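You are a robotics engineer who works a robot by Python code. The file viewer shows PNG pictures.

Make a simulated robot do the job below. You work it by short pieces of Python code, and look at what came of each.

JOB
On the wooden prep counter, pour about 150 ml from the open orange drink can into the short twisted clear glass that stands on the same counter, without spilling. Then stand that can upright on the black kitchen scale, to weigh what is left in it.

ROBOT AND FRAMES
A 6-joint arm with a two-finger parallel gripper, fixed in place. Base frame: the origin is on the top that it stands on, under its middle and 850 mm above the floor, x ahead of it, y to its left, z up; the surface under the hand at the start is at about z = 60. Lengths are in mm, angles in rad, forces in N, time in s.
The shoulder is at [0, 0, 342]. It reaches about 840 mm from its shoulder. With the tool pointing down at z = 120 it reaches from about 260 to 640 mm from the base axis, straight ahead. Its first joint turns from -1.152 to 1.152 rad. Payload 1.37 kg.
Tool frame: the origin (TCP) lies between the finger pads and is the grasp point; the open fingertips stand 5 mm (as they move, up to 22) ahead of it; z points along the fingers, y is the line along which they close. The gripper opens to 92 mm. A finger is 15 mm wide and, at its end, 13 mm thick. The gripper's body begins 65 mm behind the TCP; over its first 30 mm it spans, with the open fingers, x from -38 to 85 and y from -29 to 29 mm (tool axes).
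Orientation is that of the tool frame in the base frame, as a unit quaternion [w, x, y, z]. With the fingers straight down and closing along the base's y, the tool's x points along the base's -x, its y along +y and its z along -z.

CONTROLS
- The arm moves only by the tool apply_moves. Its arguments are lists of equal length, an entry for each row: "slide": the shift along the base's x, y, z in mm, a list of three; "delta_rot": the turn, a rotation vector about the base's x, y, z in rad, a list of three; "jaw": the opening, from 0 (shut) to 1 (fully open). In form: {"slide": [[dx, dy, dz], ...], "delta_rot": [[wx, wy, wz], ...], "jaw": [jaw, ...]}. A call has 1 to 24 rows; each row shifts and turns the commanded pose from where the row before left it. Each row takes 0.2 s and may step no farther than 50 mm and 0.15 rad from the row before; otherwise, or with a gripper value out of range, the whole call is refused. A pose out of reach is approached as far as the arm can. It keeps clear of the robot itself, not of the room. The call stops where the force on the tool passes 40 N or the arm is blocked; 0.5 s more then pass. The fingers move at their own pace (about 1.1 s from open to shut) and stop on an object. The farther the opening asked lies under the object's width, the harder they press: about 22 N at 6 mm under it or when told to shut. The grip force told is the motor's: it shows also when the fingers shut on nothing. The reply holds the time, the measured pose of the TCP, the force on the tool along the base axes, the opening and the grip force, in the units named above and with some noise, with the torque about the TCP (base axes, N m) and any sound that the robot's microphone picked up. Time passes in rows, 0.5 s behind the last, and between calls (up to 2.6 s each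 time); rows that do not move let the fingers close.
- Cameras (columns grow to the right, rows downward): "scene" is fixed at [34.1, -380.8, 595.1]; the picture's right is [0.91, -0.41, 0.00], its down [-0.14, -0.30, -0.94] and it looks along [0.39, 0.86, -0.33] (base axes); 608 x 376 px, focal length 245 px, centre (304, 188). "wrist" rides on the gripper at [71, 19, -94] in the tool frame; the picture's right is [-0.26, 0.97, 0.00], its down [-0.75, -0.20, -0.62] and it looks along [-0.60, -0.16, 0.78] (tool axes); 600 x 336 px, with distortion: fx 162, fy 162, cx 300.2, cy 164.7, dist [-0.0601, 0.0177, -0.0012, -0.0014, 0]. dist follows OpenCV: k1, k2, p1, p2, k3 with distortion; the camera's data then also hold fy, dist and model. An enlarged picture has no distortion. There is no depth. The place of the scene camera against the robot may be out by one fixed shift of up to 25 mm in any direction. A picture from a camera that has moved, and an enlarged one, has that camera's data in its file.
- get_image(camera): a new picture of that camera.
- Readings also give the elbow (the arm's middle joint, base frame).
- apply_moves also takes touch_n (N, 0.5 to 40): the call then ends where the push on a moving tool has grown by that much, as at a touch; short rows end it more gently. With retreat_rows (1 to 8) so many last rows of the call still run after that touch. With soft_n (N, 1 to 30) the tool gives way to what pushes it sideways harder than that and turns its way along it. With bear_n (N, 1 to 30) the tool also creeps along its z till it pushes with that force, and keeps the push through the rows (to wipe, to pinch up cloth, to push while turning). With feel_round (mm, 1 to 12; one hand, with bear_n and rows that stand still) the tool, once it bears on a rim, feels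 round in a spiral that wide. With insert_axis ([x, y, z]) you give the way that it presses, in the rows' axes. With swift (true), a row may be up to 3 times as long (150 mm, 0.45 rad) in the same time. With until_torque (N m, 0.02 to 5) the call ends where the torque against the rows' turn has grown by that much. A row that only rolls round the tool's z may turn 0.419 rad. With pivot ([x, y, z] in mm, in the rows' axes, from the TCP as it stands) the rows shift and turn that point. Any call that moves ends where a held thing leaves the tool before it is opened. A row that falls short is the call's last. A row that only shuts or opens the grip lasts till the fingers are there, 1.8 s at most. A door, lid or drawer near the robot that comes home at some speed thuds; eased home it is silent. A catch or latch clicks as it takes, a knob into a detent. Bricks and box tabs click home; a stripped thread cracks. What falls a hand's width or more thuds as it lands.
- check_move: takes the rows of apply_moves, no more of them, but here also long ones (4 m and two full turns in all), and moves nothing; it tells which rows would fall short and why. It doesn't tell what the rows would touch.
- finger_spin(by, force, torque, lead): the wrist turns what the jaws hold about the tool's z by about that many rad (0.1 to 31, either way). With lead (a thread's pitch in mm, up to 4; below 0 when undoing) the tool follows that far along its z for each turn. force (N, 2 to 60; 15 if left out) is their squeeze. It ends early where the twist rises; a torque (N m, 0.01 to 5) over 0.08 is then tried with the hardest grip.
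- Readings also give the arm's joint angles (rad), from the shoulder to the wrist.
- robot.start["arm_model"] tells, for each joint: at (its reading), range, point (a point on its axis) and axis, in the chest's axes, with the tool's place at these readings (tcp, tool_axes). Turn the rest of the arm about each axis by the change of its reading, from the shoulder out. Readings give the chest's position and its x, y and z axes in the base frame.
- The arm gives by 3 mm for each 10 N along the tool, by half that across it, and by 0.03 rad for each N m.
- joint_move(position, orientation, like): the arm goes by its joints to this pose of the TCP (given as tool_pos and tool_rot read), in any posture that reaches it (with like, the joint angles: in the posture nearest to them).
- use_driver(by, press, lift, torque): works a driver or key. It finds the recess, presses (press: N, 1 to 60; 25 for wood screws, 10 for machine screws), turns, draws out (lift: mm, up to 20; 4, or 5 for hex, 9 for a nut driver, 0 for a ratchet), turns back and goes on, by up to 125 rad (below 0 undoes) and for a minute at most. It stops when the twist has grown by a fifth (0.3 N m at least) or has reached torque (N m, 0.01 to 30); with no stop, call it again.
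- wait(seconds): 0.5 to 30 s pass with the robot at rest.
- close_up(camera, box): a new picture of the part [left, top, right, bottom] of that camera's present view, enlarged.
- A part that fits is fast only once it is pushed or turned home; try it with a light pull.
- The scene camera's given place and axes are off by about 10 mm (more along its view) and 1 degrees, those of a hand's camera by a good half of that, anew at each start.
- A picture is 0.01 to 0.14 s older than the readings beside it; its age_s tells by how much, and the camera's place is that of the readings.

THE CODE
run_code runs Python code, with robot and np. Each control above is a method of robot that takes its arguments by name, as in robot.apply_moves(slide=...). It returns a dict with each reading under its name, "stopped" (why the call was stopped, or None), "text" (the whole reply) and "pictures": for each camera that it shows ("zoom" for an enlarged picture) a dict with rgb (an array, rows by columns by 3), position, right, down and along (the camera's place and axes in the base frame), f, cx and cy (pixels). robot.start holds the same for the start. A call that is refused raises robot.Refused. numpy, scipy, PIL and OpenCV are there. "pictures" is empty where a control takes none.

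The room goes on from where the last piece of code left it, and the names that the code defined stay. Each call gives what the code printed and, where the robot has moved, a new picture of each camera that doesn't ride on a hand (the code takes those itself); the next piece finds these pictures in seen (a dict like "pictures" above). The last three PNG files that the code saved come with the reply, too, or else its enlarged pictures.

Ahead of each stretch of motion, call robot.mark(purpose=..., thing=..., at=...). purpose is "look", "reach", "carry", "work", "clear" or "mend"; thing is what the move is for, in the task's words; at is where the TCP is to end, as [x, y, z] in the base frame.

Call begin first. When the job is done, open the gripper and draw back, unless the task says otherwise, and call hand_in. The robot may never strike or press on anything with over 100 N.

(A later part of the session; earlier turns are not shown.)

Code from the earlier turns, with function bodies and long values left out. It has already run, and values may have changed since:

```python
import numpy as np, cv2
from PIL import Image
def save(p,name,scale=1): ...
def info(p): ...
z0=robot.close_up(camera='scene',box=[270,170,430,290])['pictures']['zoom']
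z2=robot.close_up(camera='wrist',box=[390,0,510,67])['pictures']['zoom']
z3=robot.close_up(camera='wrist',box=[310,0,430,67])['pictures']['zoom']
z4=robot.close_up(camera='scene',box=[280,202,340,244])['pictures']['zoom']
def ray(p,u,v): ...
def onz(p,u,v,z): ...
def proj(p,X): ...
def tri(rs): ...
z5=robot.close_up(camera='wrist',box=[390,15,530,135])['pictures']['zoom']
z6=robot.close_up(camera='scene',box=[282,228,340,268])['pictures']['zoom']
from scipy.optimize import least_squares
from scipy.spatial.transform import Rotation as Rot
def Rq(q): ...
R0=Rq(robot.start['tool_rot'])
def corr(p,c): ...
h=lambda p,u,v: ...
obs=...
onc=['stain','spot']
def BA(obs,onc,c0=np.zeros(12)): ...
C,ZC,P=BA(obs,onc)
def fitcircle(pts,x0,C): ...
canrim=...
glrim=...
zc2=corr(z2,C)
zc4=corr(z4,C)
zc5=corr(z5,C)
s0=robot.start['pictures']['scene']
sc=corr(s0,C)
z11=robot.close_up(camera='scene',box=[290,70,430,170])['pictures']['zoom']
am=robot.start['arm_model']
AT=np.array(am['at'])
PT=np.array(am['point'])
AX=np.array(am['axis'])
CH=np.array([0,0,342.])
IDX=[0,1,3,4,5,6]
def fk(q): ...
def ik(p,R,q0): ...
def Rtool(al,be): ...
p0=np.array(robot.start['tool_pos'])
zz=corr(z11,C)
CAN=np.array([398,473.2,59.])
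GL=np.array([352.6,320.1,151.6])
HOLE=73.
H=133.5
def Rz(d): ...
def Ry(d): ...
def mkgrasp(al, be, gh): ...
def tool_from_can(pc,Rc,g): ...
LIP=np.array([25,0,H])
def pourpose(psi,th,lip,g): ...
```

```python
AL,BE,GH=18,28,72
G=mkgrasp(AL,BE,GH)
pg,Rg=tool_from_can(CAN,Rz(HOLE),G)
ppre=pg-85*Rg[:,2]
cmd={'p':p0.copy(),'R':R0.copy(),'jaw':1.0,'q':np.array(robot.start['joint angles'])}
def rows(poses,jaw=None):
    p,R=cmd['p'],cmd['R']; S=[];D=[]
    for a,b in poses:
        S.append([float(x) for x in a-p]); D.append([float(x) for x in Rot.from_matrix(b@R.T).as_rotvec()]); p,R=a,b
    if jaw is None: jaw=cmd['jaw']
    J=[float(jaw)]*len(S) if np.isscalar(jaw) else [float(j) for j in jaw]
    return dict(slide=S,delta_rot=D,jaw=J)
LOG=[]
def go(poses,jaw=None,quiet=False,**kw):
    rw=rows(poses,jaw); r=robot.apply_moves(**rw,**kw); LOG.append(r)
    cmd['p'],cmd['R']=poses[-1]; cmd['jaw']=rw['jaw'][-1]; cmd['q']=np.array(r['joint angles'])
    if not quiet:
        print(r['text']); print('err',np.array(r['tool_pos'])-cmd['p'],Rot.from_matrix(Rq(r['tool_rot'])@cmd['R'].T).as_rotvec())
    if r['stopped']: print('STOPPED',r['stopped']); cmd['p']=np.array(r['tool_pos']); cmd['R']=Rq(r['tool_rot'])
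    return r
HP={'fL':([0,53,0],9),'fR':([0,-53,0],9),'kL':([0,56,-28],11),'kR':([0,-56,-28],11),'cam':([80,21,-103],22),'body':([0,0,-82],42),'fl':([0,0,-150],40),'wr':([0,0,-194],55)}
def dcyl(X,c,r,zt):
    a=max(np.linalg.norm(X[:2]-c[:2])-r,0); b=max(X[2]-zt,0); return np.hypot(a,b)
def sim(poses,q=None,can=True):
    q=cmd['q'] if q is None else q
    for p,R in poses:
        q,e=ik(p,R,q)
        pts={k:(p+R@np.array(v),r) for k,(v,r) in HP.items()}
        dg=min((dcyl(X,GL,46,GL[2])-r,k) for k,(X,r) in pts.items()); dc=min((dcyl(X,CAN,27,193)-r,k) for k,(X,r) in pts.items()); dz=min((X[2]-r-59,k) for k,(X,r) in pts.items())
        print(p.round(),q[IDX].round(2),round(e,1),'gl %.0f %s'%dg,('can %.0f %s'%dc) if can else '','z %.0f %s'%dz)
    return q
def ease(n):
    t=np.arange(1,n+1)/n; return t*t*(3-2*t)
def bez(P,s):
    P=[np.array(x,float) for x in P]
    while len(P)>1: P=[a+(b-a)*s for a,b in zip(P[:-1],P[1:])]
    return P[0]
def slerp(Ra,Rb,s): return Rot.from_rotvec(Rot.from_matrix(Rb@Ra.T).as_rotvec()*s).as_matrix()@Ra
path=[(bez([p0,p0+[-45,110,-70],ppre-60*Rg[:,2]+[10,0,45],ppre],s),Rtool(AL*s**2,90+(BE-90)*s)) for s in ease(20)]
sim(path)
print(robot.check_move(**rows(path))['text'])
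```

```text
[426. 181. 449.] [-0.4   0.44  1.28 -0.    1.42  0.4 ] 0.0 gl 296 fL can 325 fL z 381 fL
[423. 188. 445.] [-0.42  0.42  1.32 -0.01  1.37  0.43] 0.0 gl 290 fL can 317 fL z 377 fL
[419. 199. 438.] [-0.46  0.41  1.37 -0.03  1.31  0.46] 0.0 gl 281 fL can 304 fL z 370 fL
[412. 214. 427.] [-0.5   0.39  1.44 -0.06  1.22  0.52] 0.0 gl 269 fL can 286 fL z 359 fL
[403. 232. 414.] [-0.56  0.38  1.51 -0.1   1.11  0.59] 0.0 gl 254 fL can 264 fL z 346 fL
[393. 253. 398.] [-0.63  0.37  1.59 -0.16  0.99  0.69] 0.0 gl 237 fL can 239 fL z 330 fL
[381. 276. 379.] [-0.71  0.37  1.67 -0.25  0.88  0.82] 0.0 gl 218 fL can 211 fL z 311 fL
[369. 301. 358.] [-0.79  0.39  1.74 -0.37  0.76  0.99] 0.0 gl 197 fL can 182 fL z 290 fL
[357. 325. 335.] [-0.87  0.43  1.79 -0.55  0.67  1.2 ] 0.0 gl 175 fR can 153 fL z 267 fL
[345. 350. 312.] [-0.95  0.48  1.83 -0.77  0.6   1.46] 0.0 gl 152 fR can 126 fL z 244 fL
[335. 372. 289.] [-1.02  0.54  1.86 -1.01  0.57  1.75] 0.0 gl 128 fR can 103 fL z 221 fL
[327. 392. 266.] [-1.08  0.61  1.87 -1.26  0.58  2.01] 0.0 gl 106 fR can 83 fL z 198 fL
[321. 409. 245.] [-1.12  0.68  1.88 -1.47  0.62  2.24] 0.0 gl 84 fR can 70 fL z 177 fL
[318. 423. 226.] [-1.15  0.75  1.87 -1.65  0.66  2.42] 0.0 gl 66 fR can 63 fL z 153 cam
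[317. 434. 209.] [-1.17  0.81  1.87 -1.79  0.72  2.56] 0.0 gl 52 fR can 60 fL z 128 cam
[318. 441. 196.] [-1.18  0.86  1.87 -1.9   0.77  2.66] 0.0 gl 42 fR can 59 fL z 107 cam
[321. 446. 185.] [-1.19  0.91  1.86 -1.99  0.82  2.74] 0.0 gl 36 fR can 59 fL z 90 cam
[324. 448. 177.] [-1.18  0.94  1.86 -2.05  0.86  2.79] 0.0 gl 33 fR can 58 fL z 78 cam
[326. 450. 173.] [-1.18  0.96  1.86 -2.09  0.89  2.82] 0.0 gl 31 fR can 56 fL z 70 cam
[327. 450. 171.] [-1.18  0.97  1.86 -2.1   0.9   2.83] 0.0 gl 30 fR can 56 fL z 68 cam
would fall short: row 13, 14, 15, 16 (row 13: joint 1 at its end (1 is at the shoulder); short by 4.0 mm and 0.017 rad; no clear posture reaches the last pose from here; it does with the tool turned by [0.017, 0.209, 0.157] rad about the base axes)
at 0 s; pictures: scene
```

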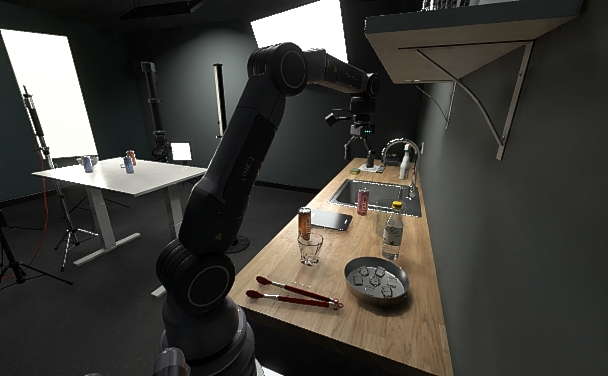

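```python
AL,BE,GH=24,29,72
G=mkgrasp(AL,BE,GH)
pg,Rg=tool_from_can(CAN,Rz(HOLE),G)
ah=Rz(AL)@[1,0,0]
ppre=pg-48*ah+[0,0,38]
path=[(bez([p0,p0+[-35,110,-70],ppre+[-12,-22,70],ppre],s),Rtool(AL*s**1.5,90+(BE-90)*s)) for s in ease(20)]
sim(path+[(pg,Rg)])
print(robot.check_move(**rows(path+[(pg,Rg)]))['text'])
```

```text
[427. 181. 449.] [-0.4   0.44  1.28 -0.    1.42  0.4 ] 0.0 gl 296 fL can 325 fL z 381 fL
[424. 188. 445.] [-0.42  0.43  1.31 -0.01  1.38  0.42] 0.0 gl 291 fL can 317 fL z 377 fL
[421. 199. 437.] [-0.45  0.41  1.36 -0.03  1.31  0.45] 0.0 gl 281 fL can 304 fL z 369 fL
[416. 214. 427.] [-0.5   0.4   1.42 -0.05  1.22  0.5 ] 0.0 gl 269 fL can 286 fL z 359 fL
[410. 232. 413.] [-0.55  0.39  1.49 -0.09  1.12  0.56] 0.0 gl 254 fL can 264 fL z 345 fL
[403. 253. 397.] [-0.61  0.39  1.56 -0.15  1.    0.64] 0.0 gl 236 fL can 239 fL z 329 fL
[396. 276. 378.] [-0.68  0.4   1.62 -0.22  0.88  0.74] 0.0 gl 217 fL can 210 fL z 310 fL
[388. 300. 357.] [-0.75  0.43  1.69 -0.33  0.76  0.87] 0.0 gl 196 fL can 180 fL z 289 fL
[380. 325. 334.] [-0.82  0.46  1.74 -0.49  0.64  1.05] 0.0 gl 174 fR can 149 fL z 266 fL
[373. 349. 310.] [-0.88  0.51  1.78 -0.7   0.55  1.29] 0.0 gl 149 fR can 119 fL z 242 fL
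[367. 372. 286.] [-0.94  0.57  1.81 -0.98  0.49  1.58] 0.0 gl 126 fR can 91 fL z 218 fL
[361. 392. 263.] [-0.99  0.63  1.83 -1.29  0.48  1.89] 0.0 gl 103 fR can 67 fL z 195 fL
[357. 410. 242.] [-1.03  0.7   1.84 -1.57  0.5   2.18] 0.0 gl 81 fR can 48 fL z 174 fL
[354. 424. 223.] [-1.06  0.76  1.84 -1.79  0.55  2.4 ] 0.0 gl 63 fR can 35 fL z 152 cam
[353. 435. 207.] [-1.08  0.82  1.84 -1.97  0.62  2.57] 0.0 gl 50 fR can 30 fL z 127 cam
[352. 443. 193.] [-1.09  0.87  1.84 -2.09  0.68  2.69] 0.0 gl 42 fR can 31 fL z 106 cam
[353. 448. 183.] [-1.09  0.91  1.84 -2.18  0.74  2.77] 0.0 gl 38 fR can 33 fL z 90 cam
[353. 452. 175.] [-1.09  0.94  1.84 -2.25  0.78  2.82] 0.0 gl 34 kR can 35 fL z 78 cam
[354. 453. 171.] [-1.09  0.96  1.84 -2.29  0.81  2.85] 0.0 gl 31 kR can 35 fL z 70 cam
[354. 454. 169.] [-1.09  0.97  1.84 -2.3   0.82  2.86] 0.0 gl 30 kR can 36 fL z 68 cam
[398. 473. 131.] [-1.03  1.11  1.63 -2.33  0.76  2.82] 0.0 gl 40 body can 3 body z 30 cam
every row is in reach
at 0 s; pictures: scene
```

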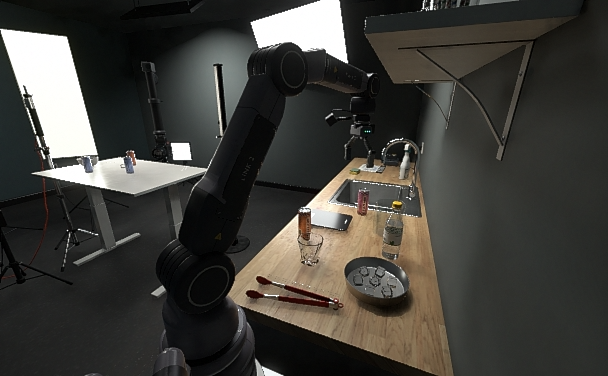

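```python
robot.mark(purpose='reach',thing='open orange drink can',at=[float(x) for x in pg])
r=go(path)
def wpic(box=None):
    r=robot.get_image(camera='wrist') if box is None else robot.close_up(camera='wrist',box=box)
    p=r['pictures']['wrist' if box is None else 'zoom']; p['cam']='w'; p['Rt']=Rq(LOG[-1]['tool_rot']); p['tp']=np.array(LOG[-1]['tool_pos']); return p
def spic(box):
    p=robot.close_up(camera='scene',box=box)['pictures']['zoom']; p['cam']='s'; return p
def circ(c,r,R=np.eye(3),n=60):
    a=np.linspace(0,2*np.pi,n); return c+(R@np.stack([r*np.cos(a),r*np.sin(a),0*a])).T
def overlay(p,curves,name,k=2):
    im=cv2.resize(p['rgb'],None,fx=k,fy=k,interpolation=cv2.INTER_CUBIC).copy()
    for cv_ in curves:
        for u,v in (proj(corr(p,C),cv_)+0.5)*k-0.5:
            if abs(u)<5000 and abs(v)<5000: cv2.circle(im,(int(round(u)),int(round(v))),1,(0,255,0),-1)
    Image.fromarray(im).save(name)
w1=wpic()
cur=[circ(CAN+[0,0,H],25.4),circ(CAN+[0,0,5],26.5),circ(GL,46)]
overlay(w1,cur,'w1.png')
s1=spic([240,160,380,280]); save(s1,'s1.png',2)
```

```text
t: 4.5
tool_pos: [356.3, 455.3, 167.9]
tool_rot: [0.495, -0.18, 0.843, 0.104]
ft_force: [0.5, -0.1, 0.7]
ft_torque: [0.02, 0.01, 0.0]
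width: 91.7
grip_force: 0.2
joint angles: [-1.091, 0.972, 0.0, 1.833, -2.295, 0.815, 2.85]
elbow: [146.3, 274.6, 521.4]
joints allow a turn about the tool's z of: [0.0, -5.76]
chest position: [-0.3, -0.2, 341.9]
chest axes: [[1.0, 0.0, 0.0], [0.0, 1.0, 0.0], [0.0, 0.0, 1.0]]
err [ 2.15   1.623 -1.1  ] [-0.004  0.002  0.   ]
at 4 s; pictures: scene, w1.png, s1.png
```

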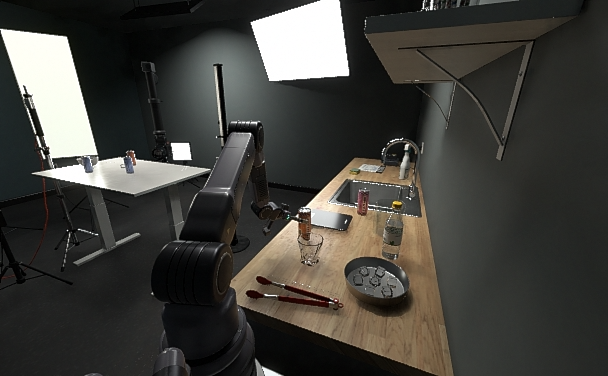

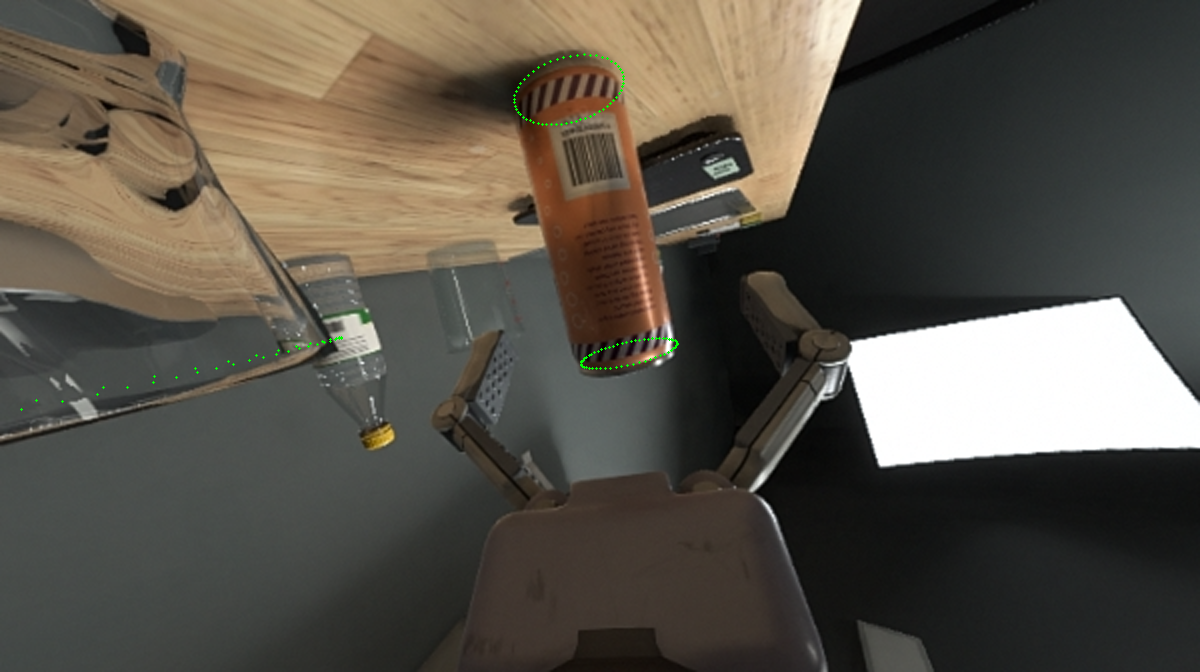

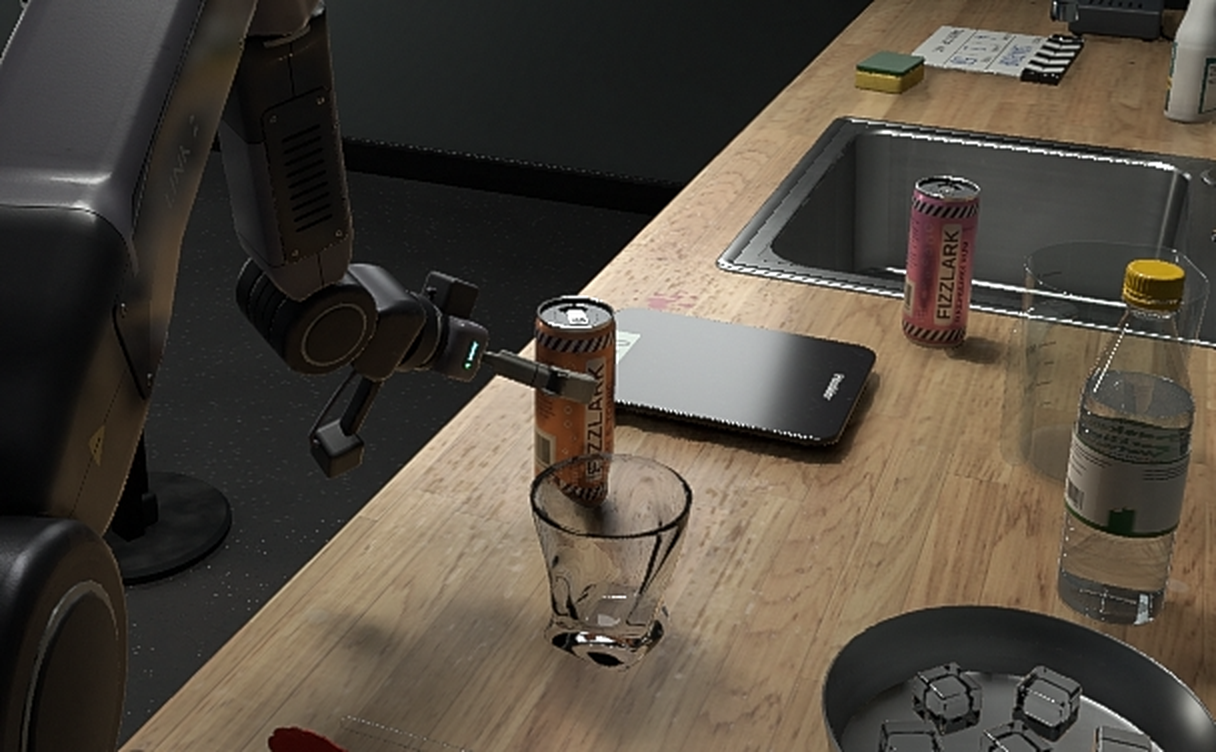

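```python
r=robot.wait(seconds=2); LOG.append(r); print(r['text']); print(r.keys())
y1=wpic([200,15,400,195]); overlay(y1,cur,'y1.png')
y2=wpic([0,110,210,235]); overlay(y2,cur,'y2.png')
y3=wpic([300,50,400,106]); save(y3,'y3.png',2)
print(robot.get_image(camera='wrist')['text'])
```

```text
t: 6.5
tool_pos: [356.3, 455.0, 168.1]
tool_rot: [0.496, -0.179, 0.843, 0.104]
ft_force: [0.4, 0.5, -0.3]
mean force: [0.0, -0.04, -0.1]
ft_torque: [0.01, 0.0, -0.02]
width: 91.7
grip_force: 0.1
joint angles: [-1.091, 0.97, 0.0, 1.834, -2.293, 0.815, 2.85]
elbow: [146.3, 274.6, 521.4]
chest position: [-0.3, -0.2, 341.9]
chest axes: [[1.0, 0.0, 0.0], [0.0, 1.0, 0.0], [0.0, 0.0, 1.0]]
dict_keys(['stopped', 'text', 't', 'tool_pos', 'tool_rot', 'ft_force', 'mean force', 'ft_torque', 'width', 'grip_force', 'joint angles', 'elbow', 'chest position', 'chest axes', 'pictures'])
taken
at 6 s; pictures: scene, y1.png, y2.png, y3.png
```

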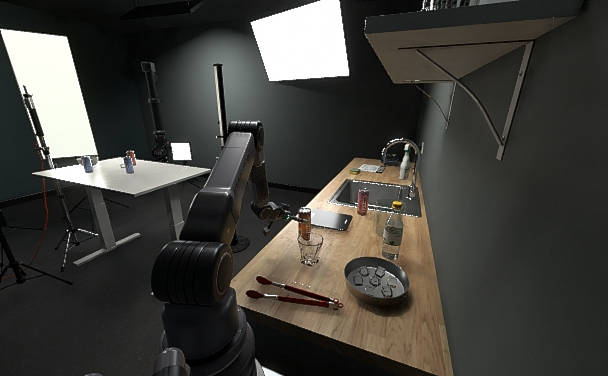

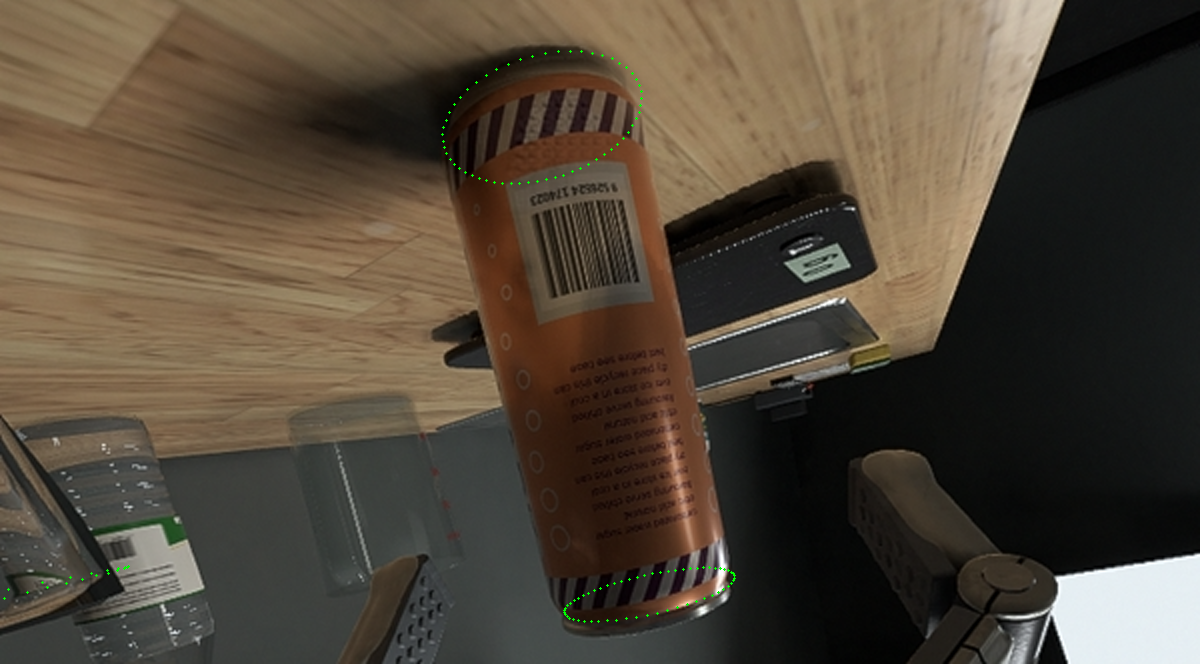

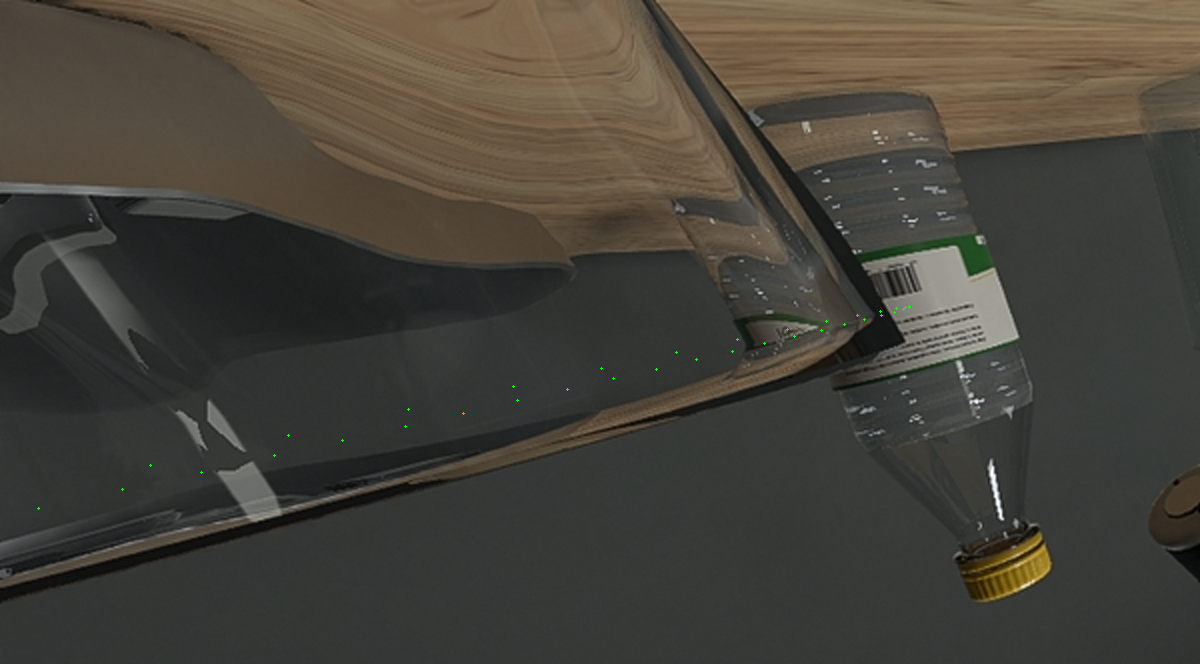

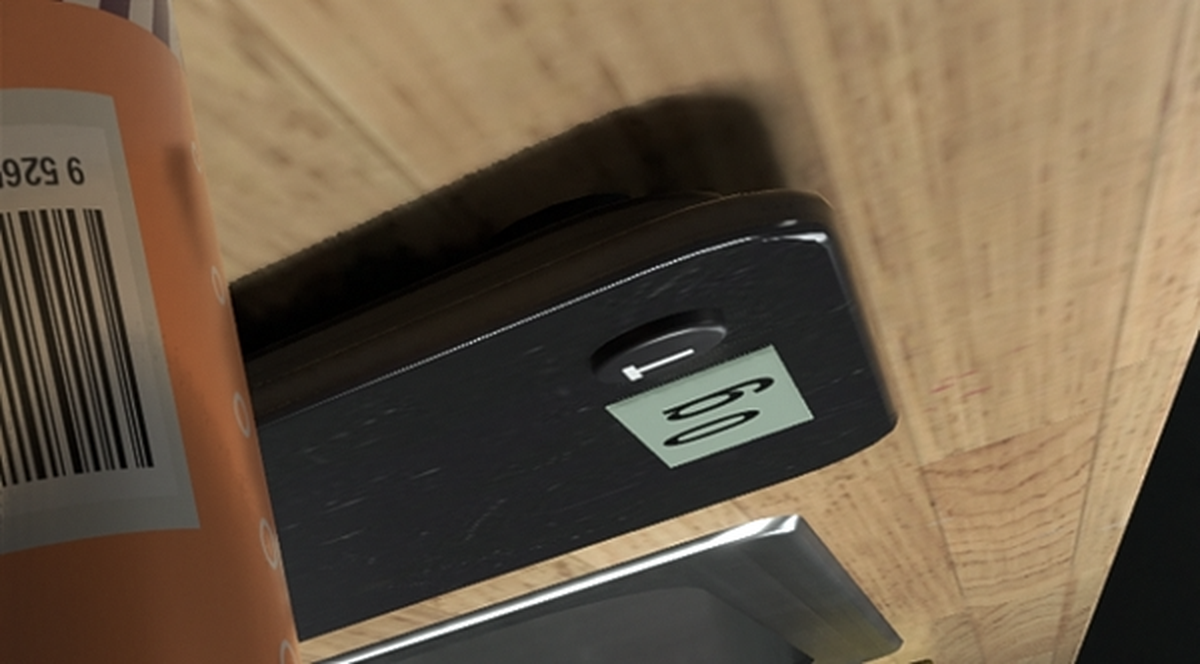

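```python
obs['lcd'].append(h(y3,670,467)); obs['zero'].append(h(y3,699,433)); obs['cap'].append(h(y2,1012,583))
obs.update(lB=[h(z2,1097,537),h(y3,814,419)],lC=[h(z2,982,387),h(y3,774,345)],lD=[h(z2,869,493),h(y3,606,406)],
 b1=[h(z4,499,299),h(y1,560,537),h(z2,548,104)],b5=[h(z4,494,459),h(y1,523,379),h(z2,407,126)],b7=[h(z4,486,537),h(y1,506,292),h(z2,351,129)],bc=[h(z4,458,493),h(y1,539,324),h(z2,420,78)])
canrim2=canrim+[h(y1,*a) for a in [(590,635),(640,632),(700,615)]]
glrim2=glrim+[h(y2,*a) for a in [(0,601),(300,521),(600,433),(800,377)]]
tang=[('g',h(y2,903,342)),('c',h(y1,470,270)),('c',h(y1,520,480)),('c',h(y1,665,230)),('c',h(y1,712,480)),('c',h(z4,400,330)),('c',h(z4,630,330)),('c',h(z2,450,349))]
names=list(obs)
def cdist(o,d,x):
    a=np.linspace(0,2*np.pi,361); Q=np.stack([x[0]+x[3]*np.cos(a),x[1]+x[3]*np.sin(a),x[2]+0*a],1)-o
    Q=Q/(Q@d)[:,None]-d; A=Q[:-1];B=Q[1:]-A
    t=np.clip(-(A*B).sum(1)/(B*B).sum(1),0,1); D=A+B*t[:,None]; i=np.argmin((D*D).sum(1))
    return np.linalg.norm(D[i])*np.sign(np.cross(B[i],D[i])@d)
def res(x):
    c=x[:12]; zc=x[12]; cc=x[13:17]; gg=x[17:21]; rb=x[21]; PP=x[22:].reshape(-1,3); r=[]
    r+=list(c[:3]/15)+list(c[3:6]/0.015)+list(c[6:9]/4)+list(c[9:12]/0.009)+[(zc-60)/4]
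    for n,X in zip(names,PP):
        for p,u,v in obs[n]:
            o,d=ray(corr(p,c),u,v); e=(X-o)/np.linalg.norm(X-o); r+=list(np.cross(e,d)/0.002)
        if n in onc: r.append((X[2]-zc)/0.5)
    for pts,xx in((canrim2,cc),(glrim2,gg)):
        for p,u,v in pts: r.append(cdist(*ray(corr(p,c),u,v),xx)/0.003)
    for k,(p,u,v) in tang:
        o,d=ray(corr(p,c),u,v); n=np.array([-d[1],d[0]])/np.hypot(d[0],d[1]); xx=gg if k=='g' else cc
        r.append((abs((xx[:2]-o[:2])@n)-(gg[3] if k=='g' else rb))/0.5)
    return np.array(r)
x0=np.concatenate([C,[60,398,473,193,25.4,352,320,155,46,26.5]]+[tri([ray(corr(p,C),u,v) for p,u,v in obs[n]])[0] for n in names])
s=least_squares(res,x0,x_scale='jac',max_nfev=40)
print(s.cost,'C',s.x[:12],'zc',s.x[12],'can',s.x[13:17],'glass',s.x[17:21],'rb',s.x[21])
P=dict(zip(names,s.x[22:].reshape(-1,3))); print(P); SOL=s.x.copy()
F0=[robot.wait(seconds=2)['mean force'] for i in range(3)]; print(F0)
```

```text
9.392969586344798 C [-3.217 15.23   5.733  0.006 -0.01   0.021  4.498 -1.532 -0.29   0.009
 -0.007  0.003] zc 60.805493865715455 can [395.803 469.687 193.256  25.179] glass [351.426 316.77  153.787  45.381] rb 26.397554454677817
{'tab': array([395.753, 469.673, 191.992]), 'zero': array([508.569, 635.399,  79.131]), 'lcd': array([529.923, 644.824,  78.305]), 'logo': array([626.932, 511.333,  75.847]), 'stain': array([588.831, 733.203,  60.804]), 'rivet': array([327.049,  92.246,  89.91 ]), 'ring': array([338.161,  83.234,  75.937]), 'rod': array([362.167, 123.35 ,  64.323]), 'spot': array([381.93 ,  51.107,  60.82 ]), 'cap': array([644.142, 234.163, 274.378]), 'pink': array([772.95 , 587.269, 190.979]), 'lB': array([513.107, 661.897,  78.569]), 'lC': array([470.916, 619.95 ,  78.518]), 'lD': array([487.612, 602.818,  78.403]), 'b1':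 array([382.222, 447.252, 165.897]), 'b5': array([381.344, 447.45 , 125.944]), 'b7': array([380.042, 448.186, 105.904]), 'bc': array([375.087, 453.138, 115.558])}
[[0.08, -0.13, 0.01], [0.1, 0.04, -0.02], [-0.04, 0.11, 0.15]]
at 12 s; pictures: scene
```

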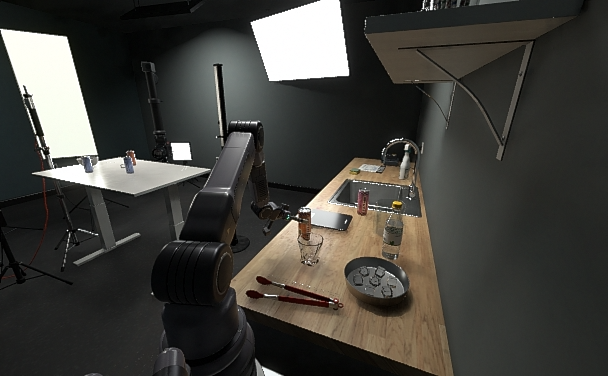

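```python
C=SOL[:12]
y4=wpic([200,115,440,265]); 
tp,Rt=y4['tp'],y4['Rt']
pts=[tp+Rt@np.array([x,y,z]) for x in(-7.5,7.5) for y in(-45.85,45.85) for z in np.linspace(5,-25,7)]
overlay(y4,[np.array(pts),circ(SOL[13:16],SOL[16])],'y4.png')
```

```text
at 12 s; pictures: y4.png
```

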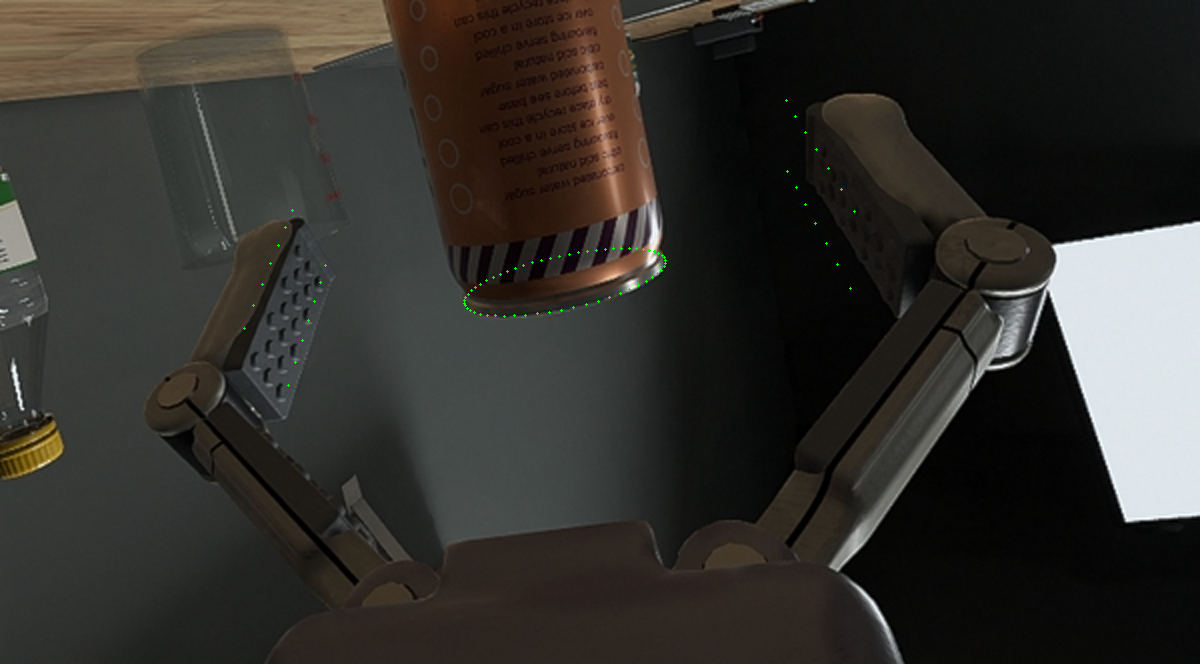

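```python
fing=[((1,-1),h(y4,302,225)),((-1,-1),h(y4,335,274)),((1,1),h(y4,807,108)),((-1,1),h(y4,807,178))]
def res2(x):
    r=list(res(x[:-3])); c=x[:12]; hx,hy,zt=x[-3:]
    r+=[(hx-7.5)/0.4,(hy-45.85)/0.7,(zt-4.5)/1]
    for (sx,sy),(p,u,v) in fing:
        X=p['tp']+p['Rt']@np.array([sx*hx,sy*hy,zt]); o,d=ray(corr(p,c),u,v); e=(X-o)/np.linalg.norm(X-o); r+=list(np.cross(e,d)/0.004)
    return np.array(r)
s=least_squares(res2,np.concatenate([SOL,[7.5,45.85,5]]),x_scale='jac',max_nfev=40)
print(s.cost,'C',s.x[:12],'zc',s.x[12],'can',s.x[13:17],'glass',s.x[17:21],'rb',s.x[21],s.x[-3:])
P=dict(zip(names,s.x[22:-3].reshape(-1,3))); print(P['lcd'],P['lD'],P['logo']); SOL2=s.x.copy()
print(Rt.T@(y4['position']-tp))
```

```text
11.930321732400905 C [-5.401 13.422  2.802  0.008 -0.01   0.018  5.865 -3.631  1.046  0.009
 -0.01   0.006] zc 59.378240261877366 can [396.43  467.622 191.511  25.123] glass [351.396 315.126 151.708  45.558] rb 26.29954433750462 [ 7.312 46.219  3.968]
[530.933 642.29   77.611] [488.523 600.395  77.6  ] [628.082 508.929  74.325]
[ 70.475  18.089 -96.955]
at 12 s; pictures: none, as the robot has not moved
```

```python
C=SOL2[:12]; CAN=np.array([396.4,467.6,59.7]); H=132.3; GL=np.array([351.4,315.3,152.3]); LIP=np.array([25,0,H])
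pg,Rg=tool_from_can(CAN,Rz(HOLE),G)
cmd['p']=np.array([356.3,455.1,168.1]); pa=cmd['p'].copy()
path=[(bez([pa,(pa+pg)/2+[0,-2,-3],pg],s),Rg) for s in ease(7)]
sim(path)
robot.mark(purpose='reach',thing='open orange drink can',at=[float(x) for x in pg])
r=go(path,jaw=[1,1,1,1,0.92,0.84,0.78])
cur=[circ(CAN+[0,0,H],25.2),circ(CAN+[0,0,72],26.4),circ(CAN+[0,0,7],26.4),circ(GL,45.5)]
w2=wpic([170,0,470,260]); overlay(w2,cur,'w2.png')
s2=spic([265,190,355,270]); overlay(s2,cur,'s2.png')
```

```text
[359. 456. 166.] [-1.09  0.98  1.82 -2.3   0.82  2.86] 0.0 gl 32 kR can 27 fR z 65 cam
[364. 457. 160.] [-1.08  1.    1.8  -2.31  0.81  2.86] 0.0 gl 30 kR can 24 fR z 59 cam
[372. 459. 152.] [-1.06  1.03  1.77 -2.33  0.81  2.86] 0.0 gl 31 kR can 21 fR z 51 cam
[381. 462. 145.] [-1.05  1.06  1.73 -2.34  0.8   2.85] 0.0 gl 34 kR can 19 fR z 44 cam
[388. 464. 138.] [-1.04  1.08  1.7  -2.34  0.79  2.84] 0.0 gl 39 kR can 11 body z 37 cam
[394. 467. 133.] [-1.03  1.1   1.67 -2.34  0.78  2.84] 0.0 gl 39 body can 5 body z 32 cam
[396. 468. 132.] [-1.03  1.1   1.66 -2.35  0.77  2.83] 0.0 gl 39 body can 3 body z 31 cam
t: 14.3
tool_pos: [396.0, 468.5, 132.4]
tool_rot: [0.497, -0.178, 0.843, 0.105]
ft_force: [-0.1, -0.5, 0.3]
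ft_torque: [0.0, 0.01, 0.0]
width: 71.1
grip_force: 0.1
joint angles: [-1.028, 1.101, 0.0, 1.663, -2.339, 0.775, 2.833]
elbow: [171.8, 287.9, 474.4]
joints allow a turn about the tool's z of: [0.175, -5.76]
chest position: [-0.3, -0.2, 341.9]
chest axes: [[1.0, 0.0, 0.0], [0.0, 1.0, 0.0], [0.0, 0.0, 1.0]]
err [-0.4  0.9  0.7] [ 0.    -0.001 -0.003]
at 14 s; pictures: scene, w2.png, s2.png
```

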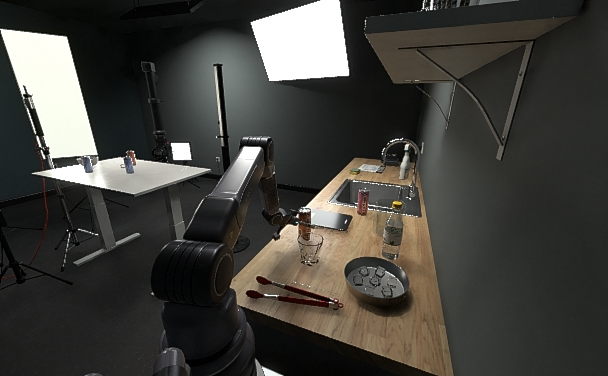

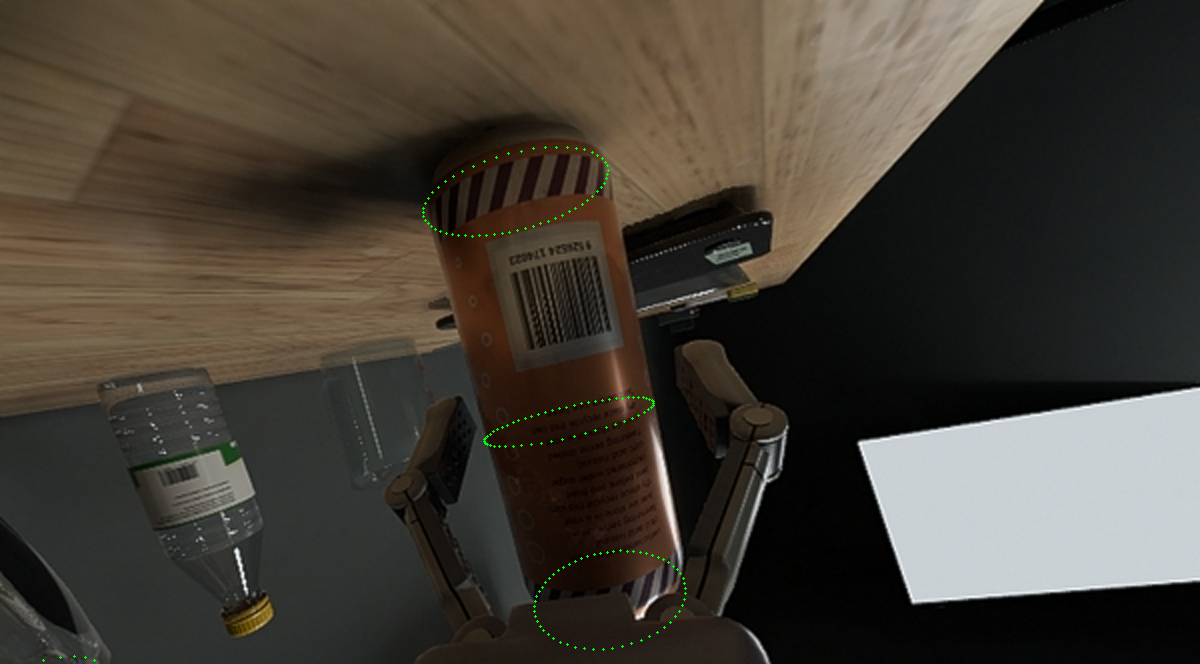

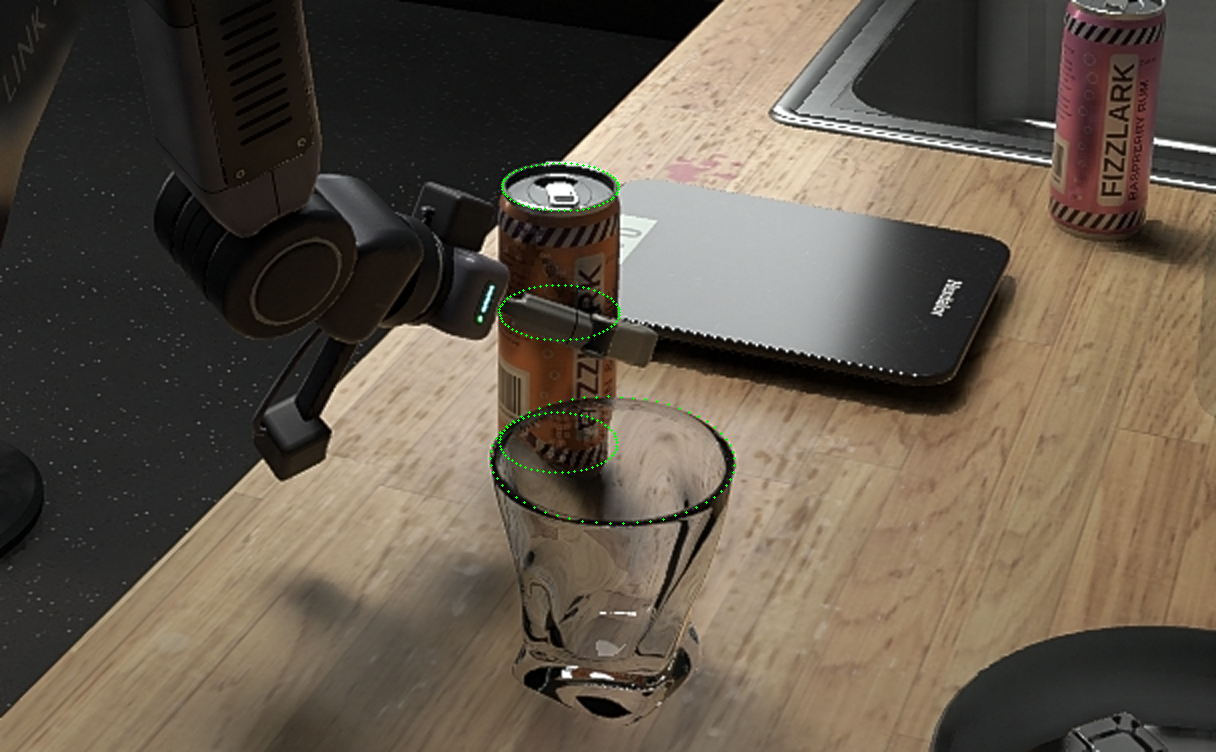

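```python
r=go([(pg,Rg)]*2,jaw=[0.6,48/92])
w3=wpic([170,0,470,260]); overlay(w3,cur,'w3.png')
s3=spic([280,202,340,244]); overlay(s3,cur,'s3.png')
```

```text
t: 15.6
tool_pos: [396.1, 468.4, 132.3]
tool_rot: [0.497, -0.178, 0.843, 0.105]
ft_force: [-1.3, 1.3, 0.0]
mean force: [-0.04, -0.34, 0.14]
ft_torque: [-0.02, 0.02, -0.02]
width: 49.6
grip_force: 6.2
joint angles: [-1.028, 1.101, 0.0, 1.663, -2.34, 0.775, 2.834]
elbow: [171.8, 287.9, 474.4]
joints allow a turn about the tool's z of: [0.175, -5.76]
chest position: [-0.3, -0.2, 341.9]
chest axes: [[1.0, 0.0, 0.0], [0.0, 1.0, 0.0], [0.0, 0.0, 1.0]]
err [-0.3  0.8  0.6] [ 0.    -0.001 -0.003]
at 16 s; pictures: scene, w3.png, s3.png
```

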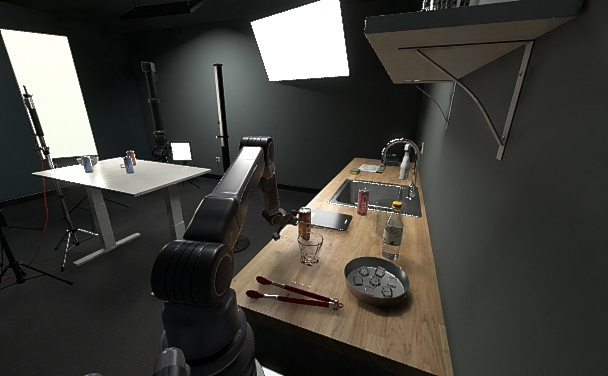

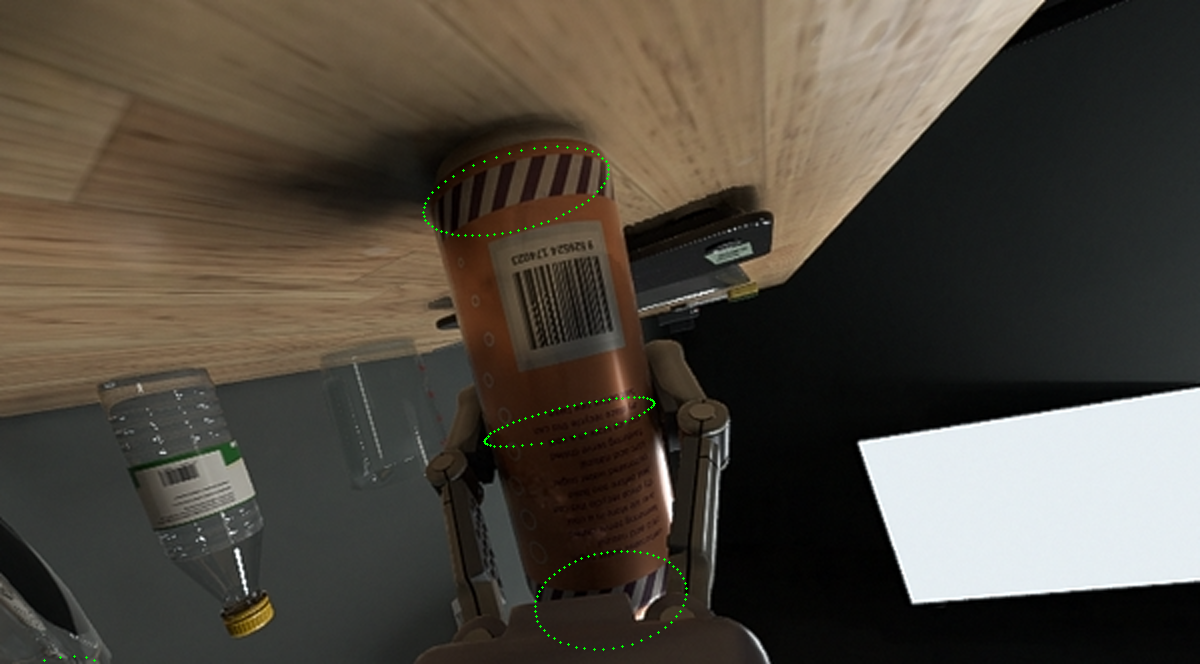

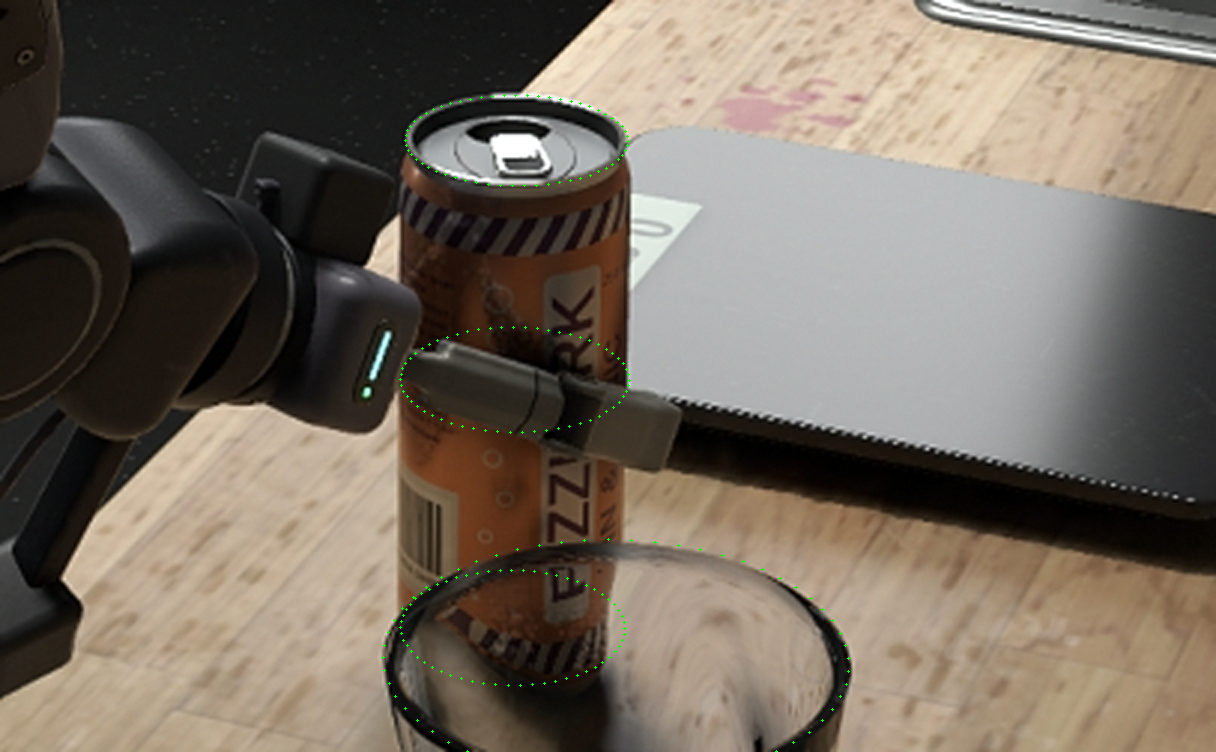

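```python
PSI=80
# actual grasp transform
tpm=np.array([396.1,468.4,132.3]); Rm=Rq([0.497,-0.178,0.843,0.105]); CANg=CAN+[-0.4,0.9,0]
G=(Rz(-HOLE)@(tpm-CANg),Rz(-HOLE)@Rm); print(G)
def can_from_tool(p,R):
    Rc=R@G[1].T; return p-Rc@G[0],Rc
def canclear(p,R):
    pc,Rc=can_from_tool(p,R); Q=(circ(GL,45.5,n=120)-pc)@Rc
    a=np.maximum(np.hypot(Q[:,0],Q[:,1])-26.5,0); b=np.maximum(np.maximum(Q[:,2]-H,-Q[:,2]),0)
    return np.hypot(a,b).min()
def pp(th,s,hh): return pourpose(PSI,th,GL+[0,0,hh]+Rz(PSI)@[s,0,0],G)
pe,Re=pp(0,-28,H+20)
path=[(bez([pg,pg+[0,0,125],(pg+pe)/2*[1,1,0]+[8,25,pe[2]+12],pe],s),slerp(Rg,Re,s**2)) for s in ease(20)]
sim(path,can=False); print([round(canclear(*x)) for x in path])
print(robot.check_move(**rows(path))['text'])
```

```text
(array([-0.066, -0.125, 72.6  ]), array([[-0.317,  0.756,  0.572],
       [ 0.366,  0.654, -0.662],
       [-0.875,  0.   , -0.484]]))
[396. 468. 134.] [-1.03  1.1   1.66 -2.34  0.77  2.83] 0.0 gl 40 body  z 33 cam
[396. 467. 142.] [-1.03  1.08  1.67 -2.34  0.76  2.82] 0.0 gl 42 body  z 41 cam
[396. 467. 153.] [-1.03  1.05  1.69 -2.33  0.75  2.81] 0.0 gl 46 kR  z 52 cam
[396. 465. 167.] [-1.02  1.01  1.71 -2.32  0.74  2.79] 0.0 gl 49 kR  z 66 cam
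[395. 462. 182.] [-1.02  0.97  1.73 -2.31  0.73  2.78] 0.0 gl 55 kR  z 81 cam
[394. 457. 196.] [-1.02  0.93  1.76 -2.31  0.72  2.77] 0.0 gl 62 kR  z 95 cam
[392. 450. 210.] [-1.01  0.89  1.8  -2.32  0.72  2.77] 0.0 gl 70 kR  z 109 cam
[389. 440. 222.] [-1.    0.85  1.85 -2.34  0.71  2.78] 0.0 gl 72 cam  z 121 cam
[386. 428. 232.] [-0.99  0.8   1.9  -2.37  0.72  2.8 ] 0.0 gl 72 cam  z 131 cam
[382. 413. 240.] [-0.98  0.76  1.97 -2.42  0.73  2.84] 0.0 gl 72 cam  z 139 cam
[378. 396. 245.] [-0.96  0.73  2.04 -2.48  0.75  2.88] 0.0 gl 73 cam  z 144 cam
[373. 378. 248.] [-0.94  0.69  2.11 -2.54  0.77  2.93] 0.0 gl 74 cam  z 147 cam
[368. 358. 250.] [-0.91  0.67  2.19 -2.61  0.81  2.98] 0.0 gl 77 cam  z 149 cam
[363. 338. 250.] [-0.88  0.64  2.26 -2.69  0.85  3.02] 0.0 gl 81 cam  z 149 cam
[358. 319. 249.] [-0.85  0.63  2.33 -2.75  0.89  3.06] 0.0 gl 87 cam  z 148 cam
[353. 301. 248.] [-0.82  0.61  2.39 -2.82  0.94  3.09] 0.0 gl 87 fL  z 147 cam
[349. 286. 247.] [-0.78  0.61  2.45 -2.87  0.98  3.11] 0.0 gl 86 fL  z 146 cam
[345. 274. 246.] [-0.76  0.6   2.49 -2.91  1.02  3.13] 0.0 gl 85 fL  z 145 cam
[343. 266. 245.] [-0.74  0.6   2.51 -2.94  1.04  3.14] 0.0 gl 84 fL  z 144 cam
[342. 263. 245.] [-0.73  0.6   2.52 -2.95  1.05  3.14] 0.0 gl 84 fL  z 144 cam
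[87, 87, 86, 84, 81, 76, 69, 58, 46, 34, 24, 23, 25, 25, 27, 24, 22, 21, 20, 20]
would fall short: row 15, 16, 18 (row 15: joint 6 at its end (1 is at the shoulder); short by 12.0 mm and 0.017 rad; another posture of the arm reaches the last pose)
at 16 s; pictures: scene
```

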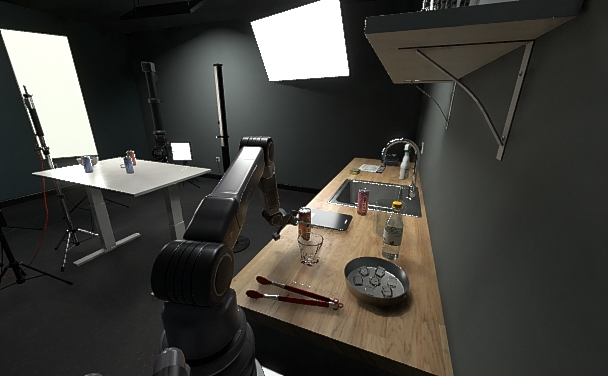

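```python
def lip_s(th): return np.interp(th,[0,25,50,90],[-28,-22,-14,-12])
def lip_h(th):
    t=np.radians(max(th,1)); c=np.interp(th,[20,50,80],[14,10,9])
    return min((c+1.5+(45.5+lip_s(th))*np.cos(t))/np.sin(t), H+20-th*1.9 if th<35 else 999)
def pt(th): return pp(th,lip_s(th),lip_h(th))
for PSI in (40,48,56):
    print(PSI); ths=[0,10,20,30,40,55,70,85]; sim([pt(t) for t in ths],can=False)
print([(t,round(lip_h(t)),round(canclear(*pt(t)))) for t in range(0,90,5)])
```

```text
40
[311. 281. 245.] [-1.14  0.66  2.24 -1.71  1.02  2.88] 0.0 gl 84 fL  z 144 cam
[305. 276. 231.] [-1.12  0.66  2.21 -1.58  0.93  2.65] 0.0 gl 63 fL  z 142 cam
[300. 272. 211.] [-1.11  0.69  2.16 -1.42  0.87  2.41] 0.0 gl 36 fL  z 130 fL
[296. 269. 185.] [-1.09  0.75  2.09 -1.27  0.84  2.17] 0.0 gl 4 fL  z 97 fL
[294. 267. 176.] [-1.07  0.78  2.01 -1.07  0.86  1.88] 0.0 gl 1 fL  z 83 fL
[292. 266. 175.] [-1.04  0.83  1.87 -0.81  0.98  1.46] 0.0 gl 9 fL  z 74 fL
[292. 265. 179.] [-1.01  0.89  1.72 -0.64  1.18  1.14] 0.0 gl 18 fL  z 73 fL
[295. 268. 186.] [-0.99  0.98  1.54 -0.54  1.42  0.88] 0.0 gl 23 fL  z 78 fL
48
[316. 276. 245.] [-1.09  0.64  2.33 -1.94  1.    2.96] 0.0 gl 84 fL  z 144 cam
[311. 270. 231.] [-1.08  0.64  2.3  -1.81  0.89  2.73] 0.0 gl 63 fL  z 142 cam
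[307. 265. 211.] [-1.07  0.67  2.25 -1.65  0.82  2.49] 0.0 gl 36 fL  z 130 fL
[303. 262. 185.] [-1.06  0.73  2.18 -1.48  0.78  2.25] 0.0 gl 4 fL  z 97 fL
[301. 260. 176.] [-1.05  0.76  2.09 -1.25  0.79  1.92] 0.0 gl 1 fL  z 83 fL
[300. 258. 175.] [-1.03  0.8   1.95 -0.95  0.9   1.47] 0.0 gl 9 fL  z 74 fL
[300. 257. 179.] [-1.01  0.86  1.8  -0.75  1.1   1.12] 0.0 gl 18 fL  z 73 fL
[302. 260. 186.] [-1.    0.95  1.63 -0.64  1.34  0.84] 0.0 gl 23 fL  z 78 fL
56
[322. 271. 245.] [-1.02  0.62  2.41 -2.19  1.    3.04] 0.0 gl 84 fL  z 144 cam
[318. 265. 231.] [-1.02  0.62  2.37 -2.05  0.88  2.82] 0.0 gl 63 fL  z 142 cam
[314. 260. 211.] [-1.02  0.65  2.32 -1.89  0.79  2.58] 0.0 gl 36 fL  z 130 fL
[311. 256. 185.] [-1.02  0.71  2.25 -1.72  0.75  2.33] 0.0 gl 4 fL  z 97 fL
[310. 253. 176.] [-1.01  0.74  2.17 -1.46  0.73  1.99] 0.0 gl 1 fL  z 83 fL
[308. 251. 175.] [-1.01  0.78  2.03 -1.11  0.83  1.49] 0.0 gl 9 fL  z 74 fL
[308. 251. 179.] [-1.01  0.84  1.88 -0.88  1.02  1.11] 0.0 gl 18 fL  z 73 fL
[310. 254. 186.] [-1.01  0.92  1.71 -0.75  1.25  0.83] 0.0 gl 23 fL  z 78 fL
[(0, 152, 20), (5, 143, 11), (10, 133, 3), (15, 124, 10), (20, 107, 14), (25, 85, 13), (30, 72, 13), (35, 62, 12), (40, 54, 11), (45, 47, 11), (50, 41, 10), (55, 36, 10), (60, 31, 10), (65, 27, 10), (70, 23, 9), (75, 20, 9), (80, 16, 9), (85, 13, 9)]
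at 16 s; pictures: none, as the robot has not moved
```

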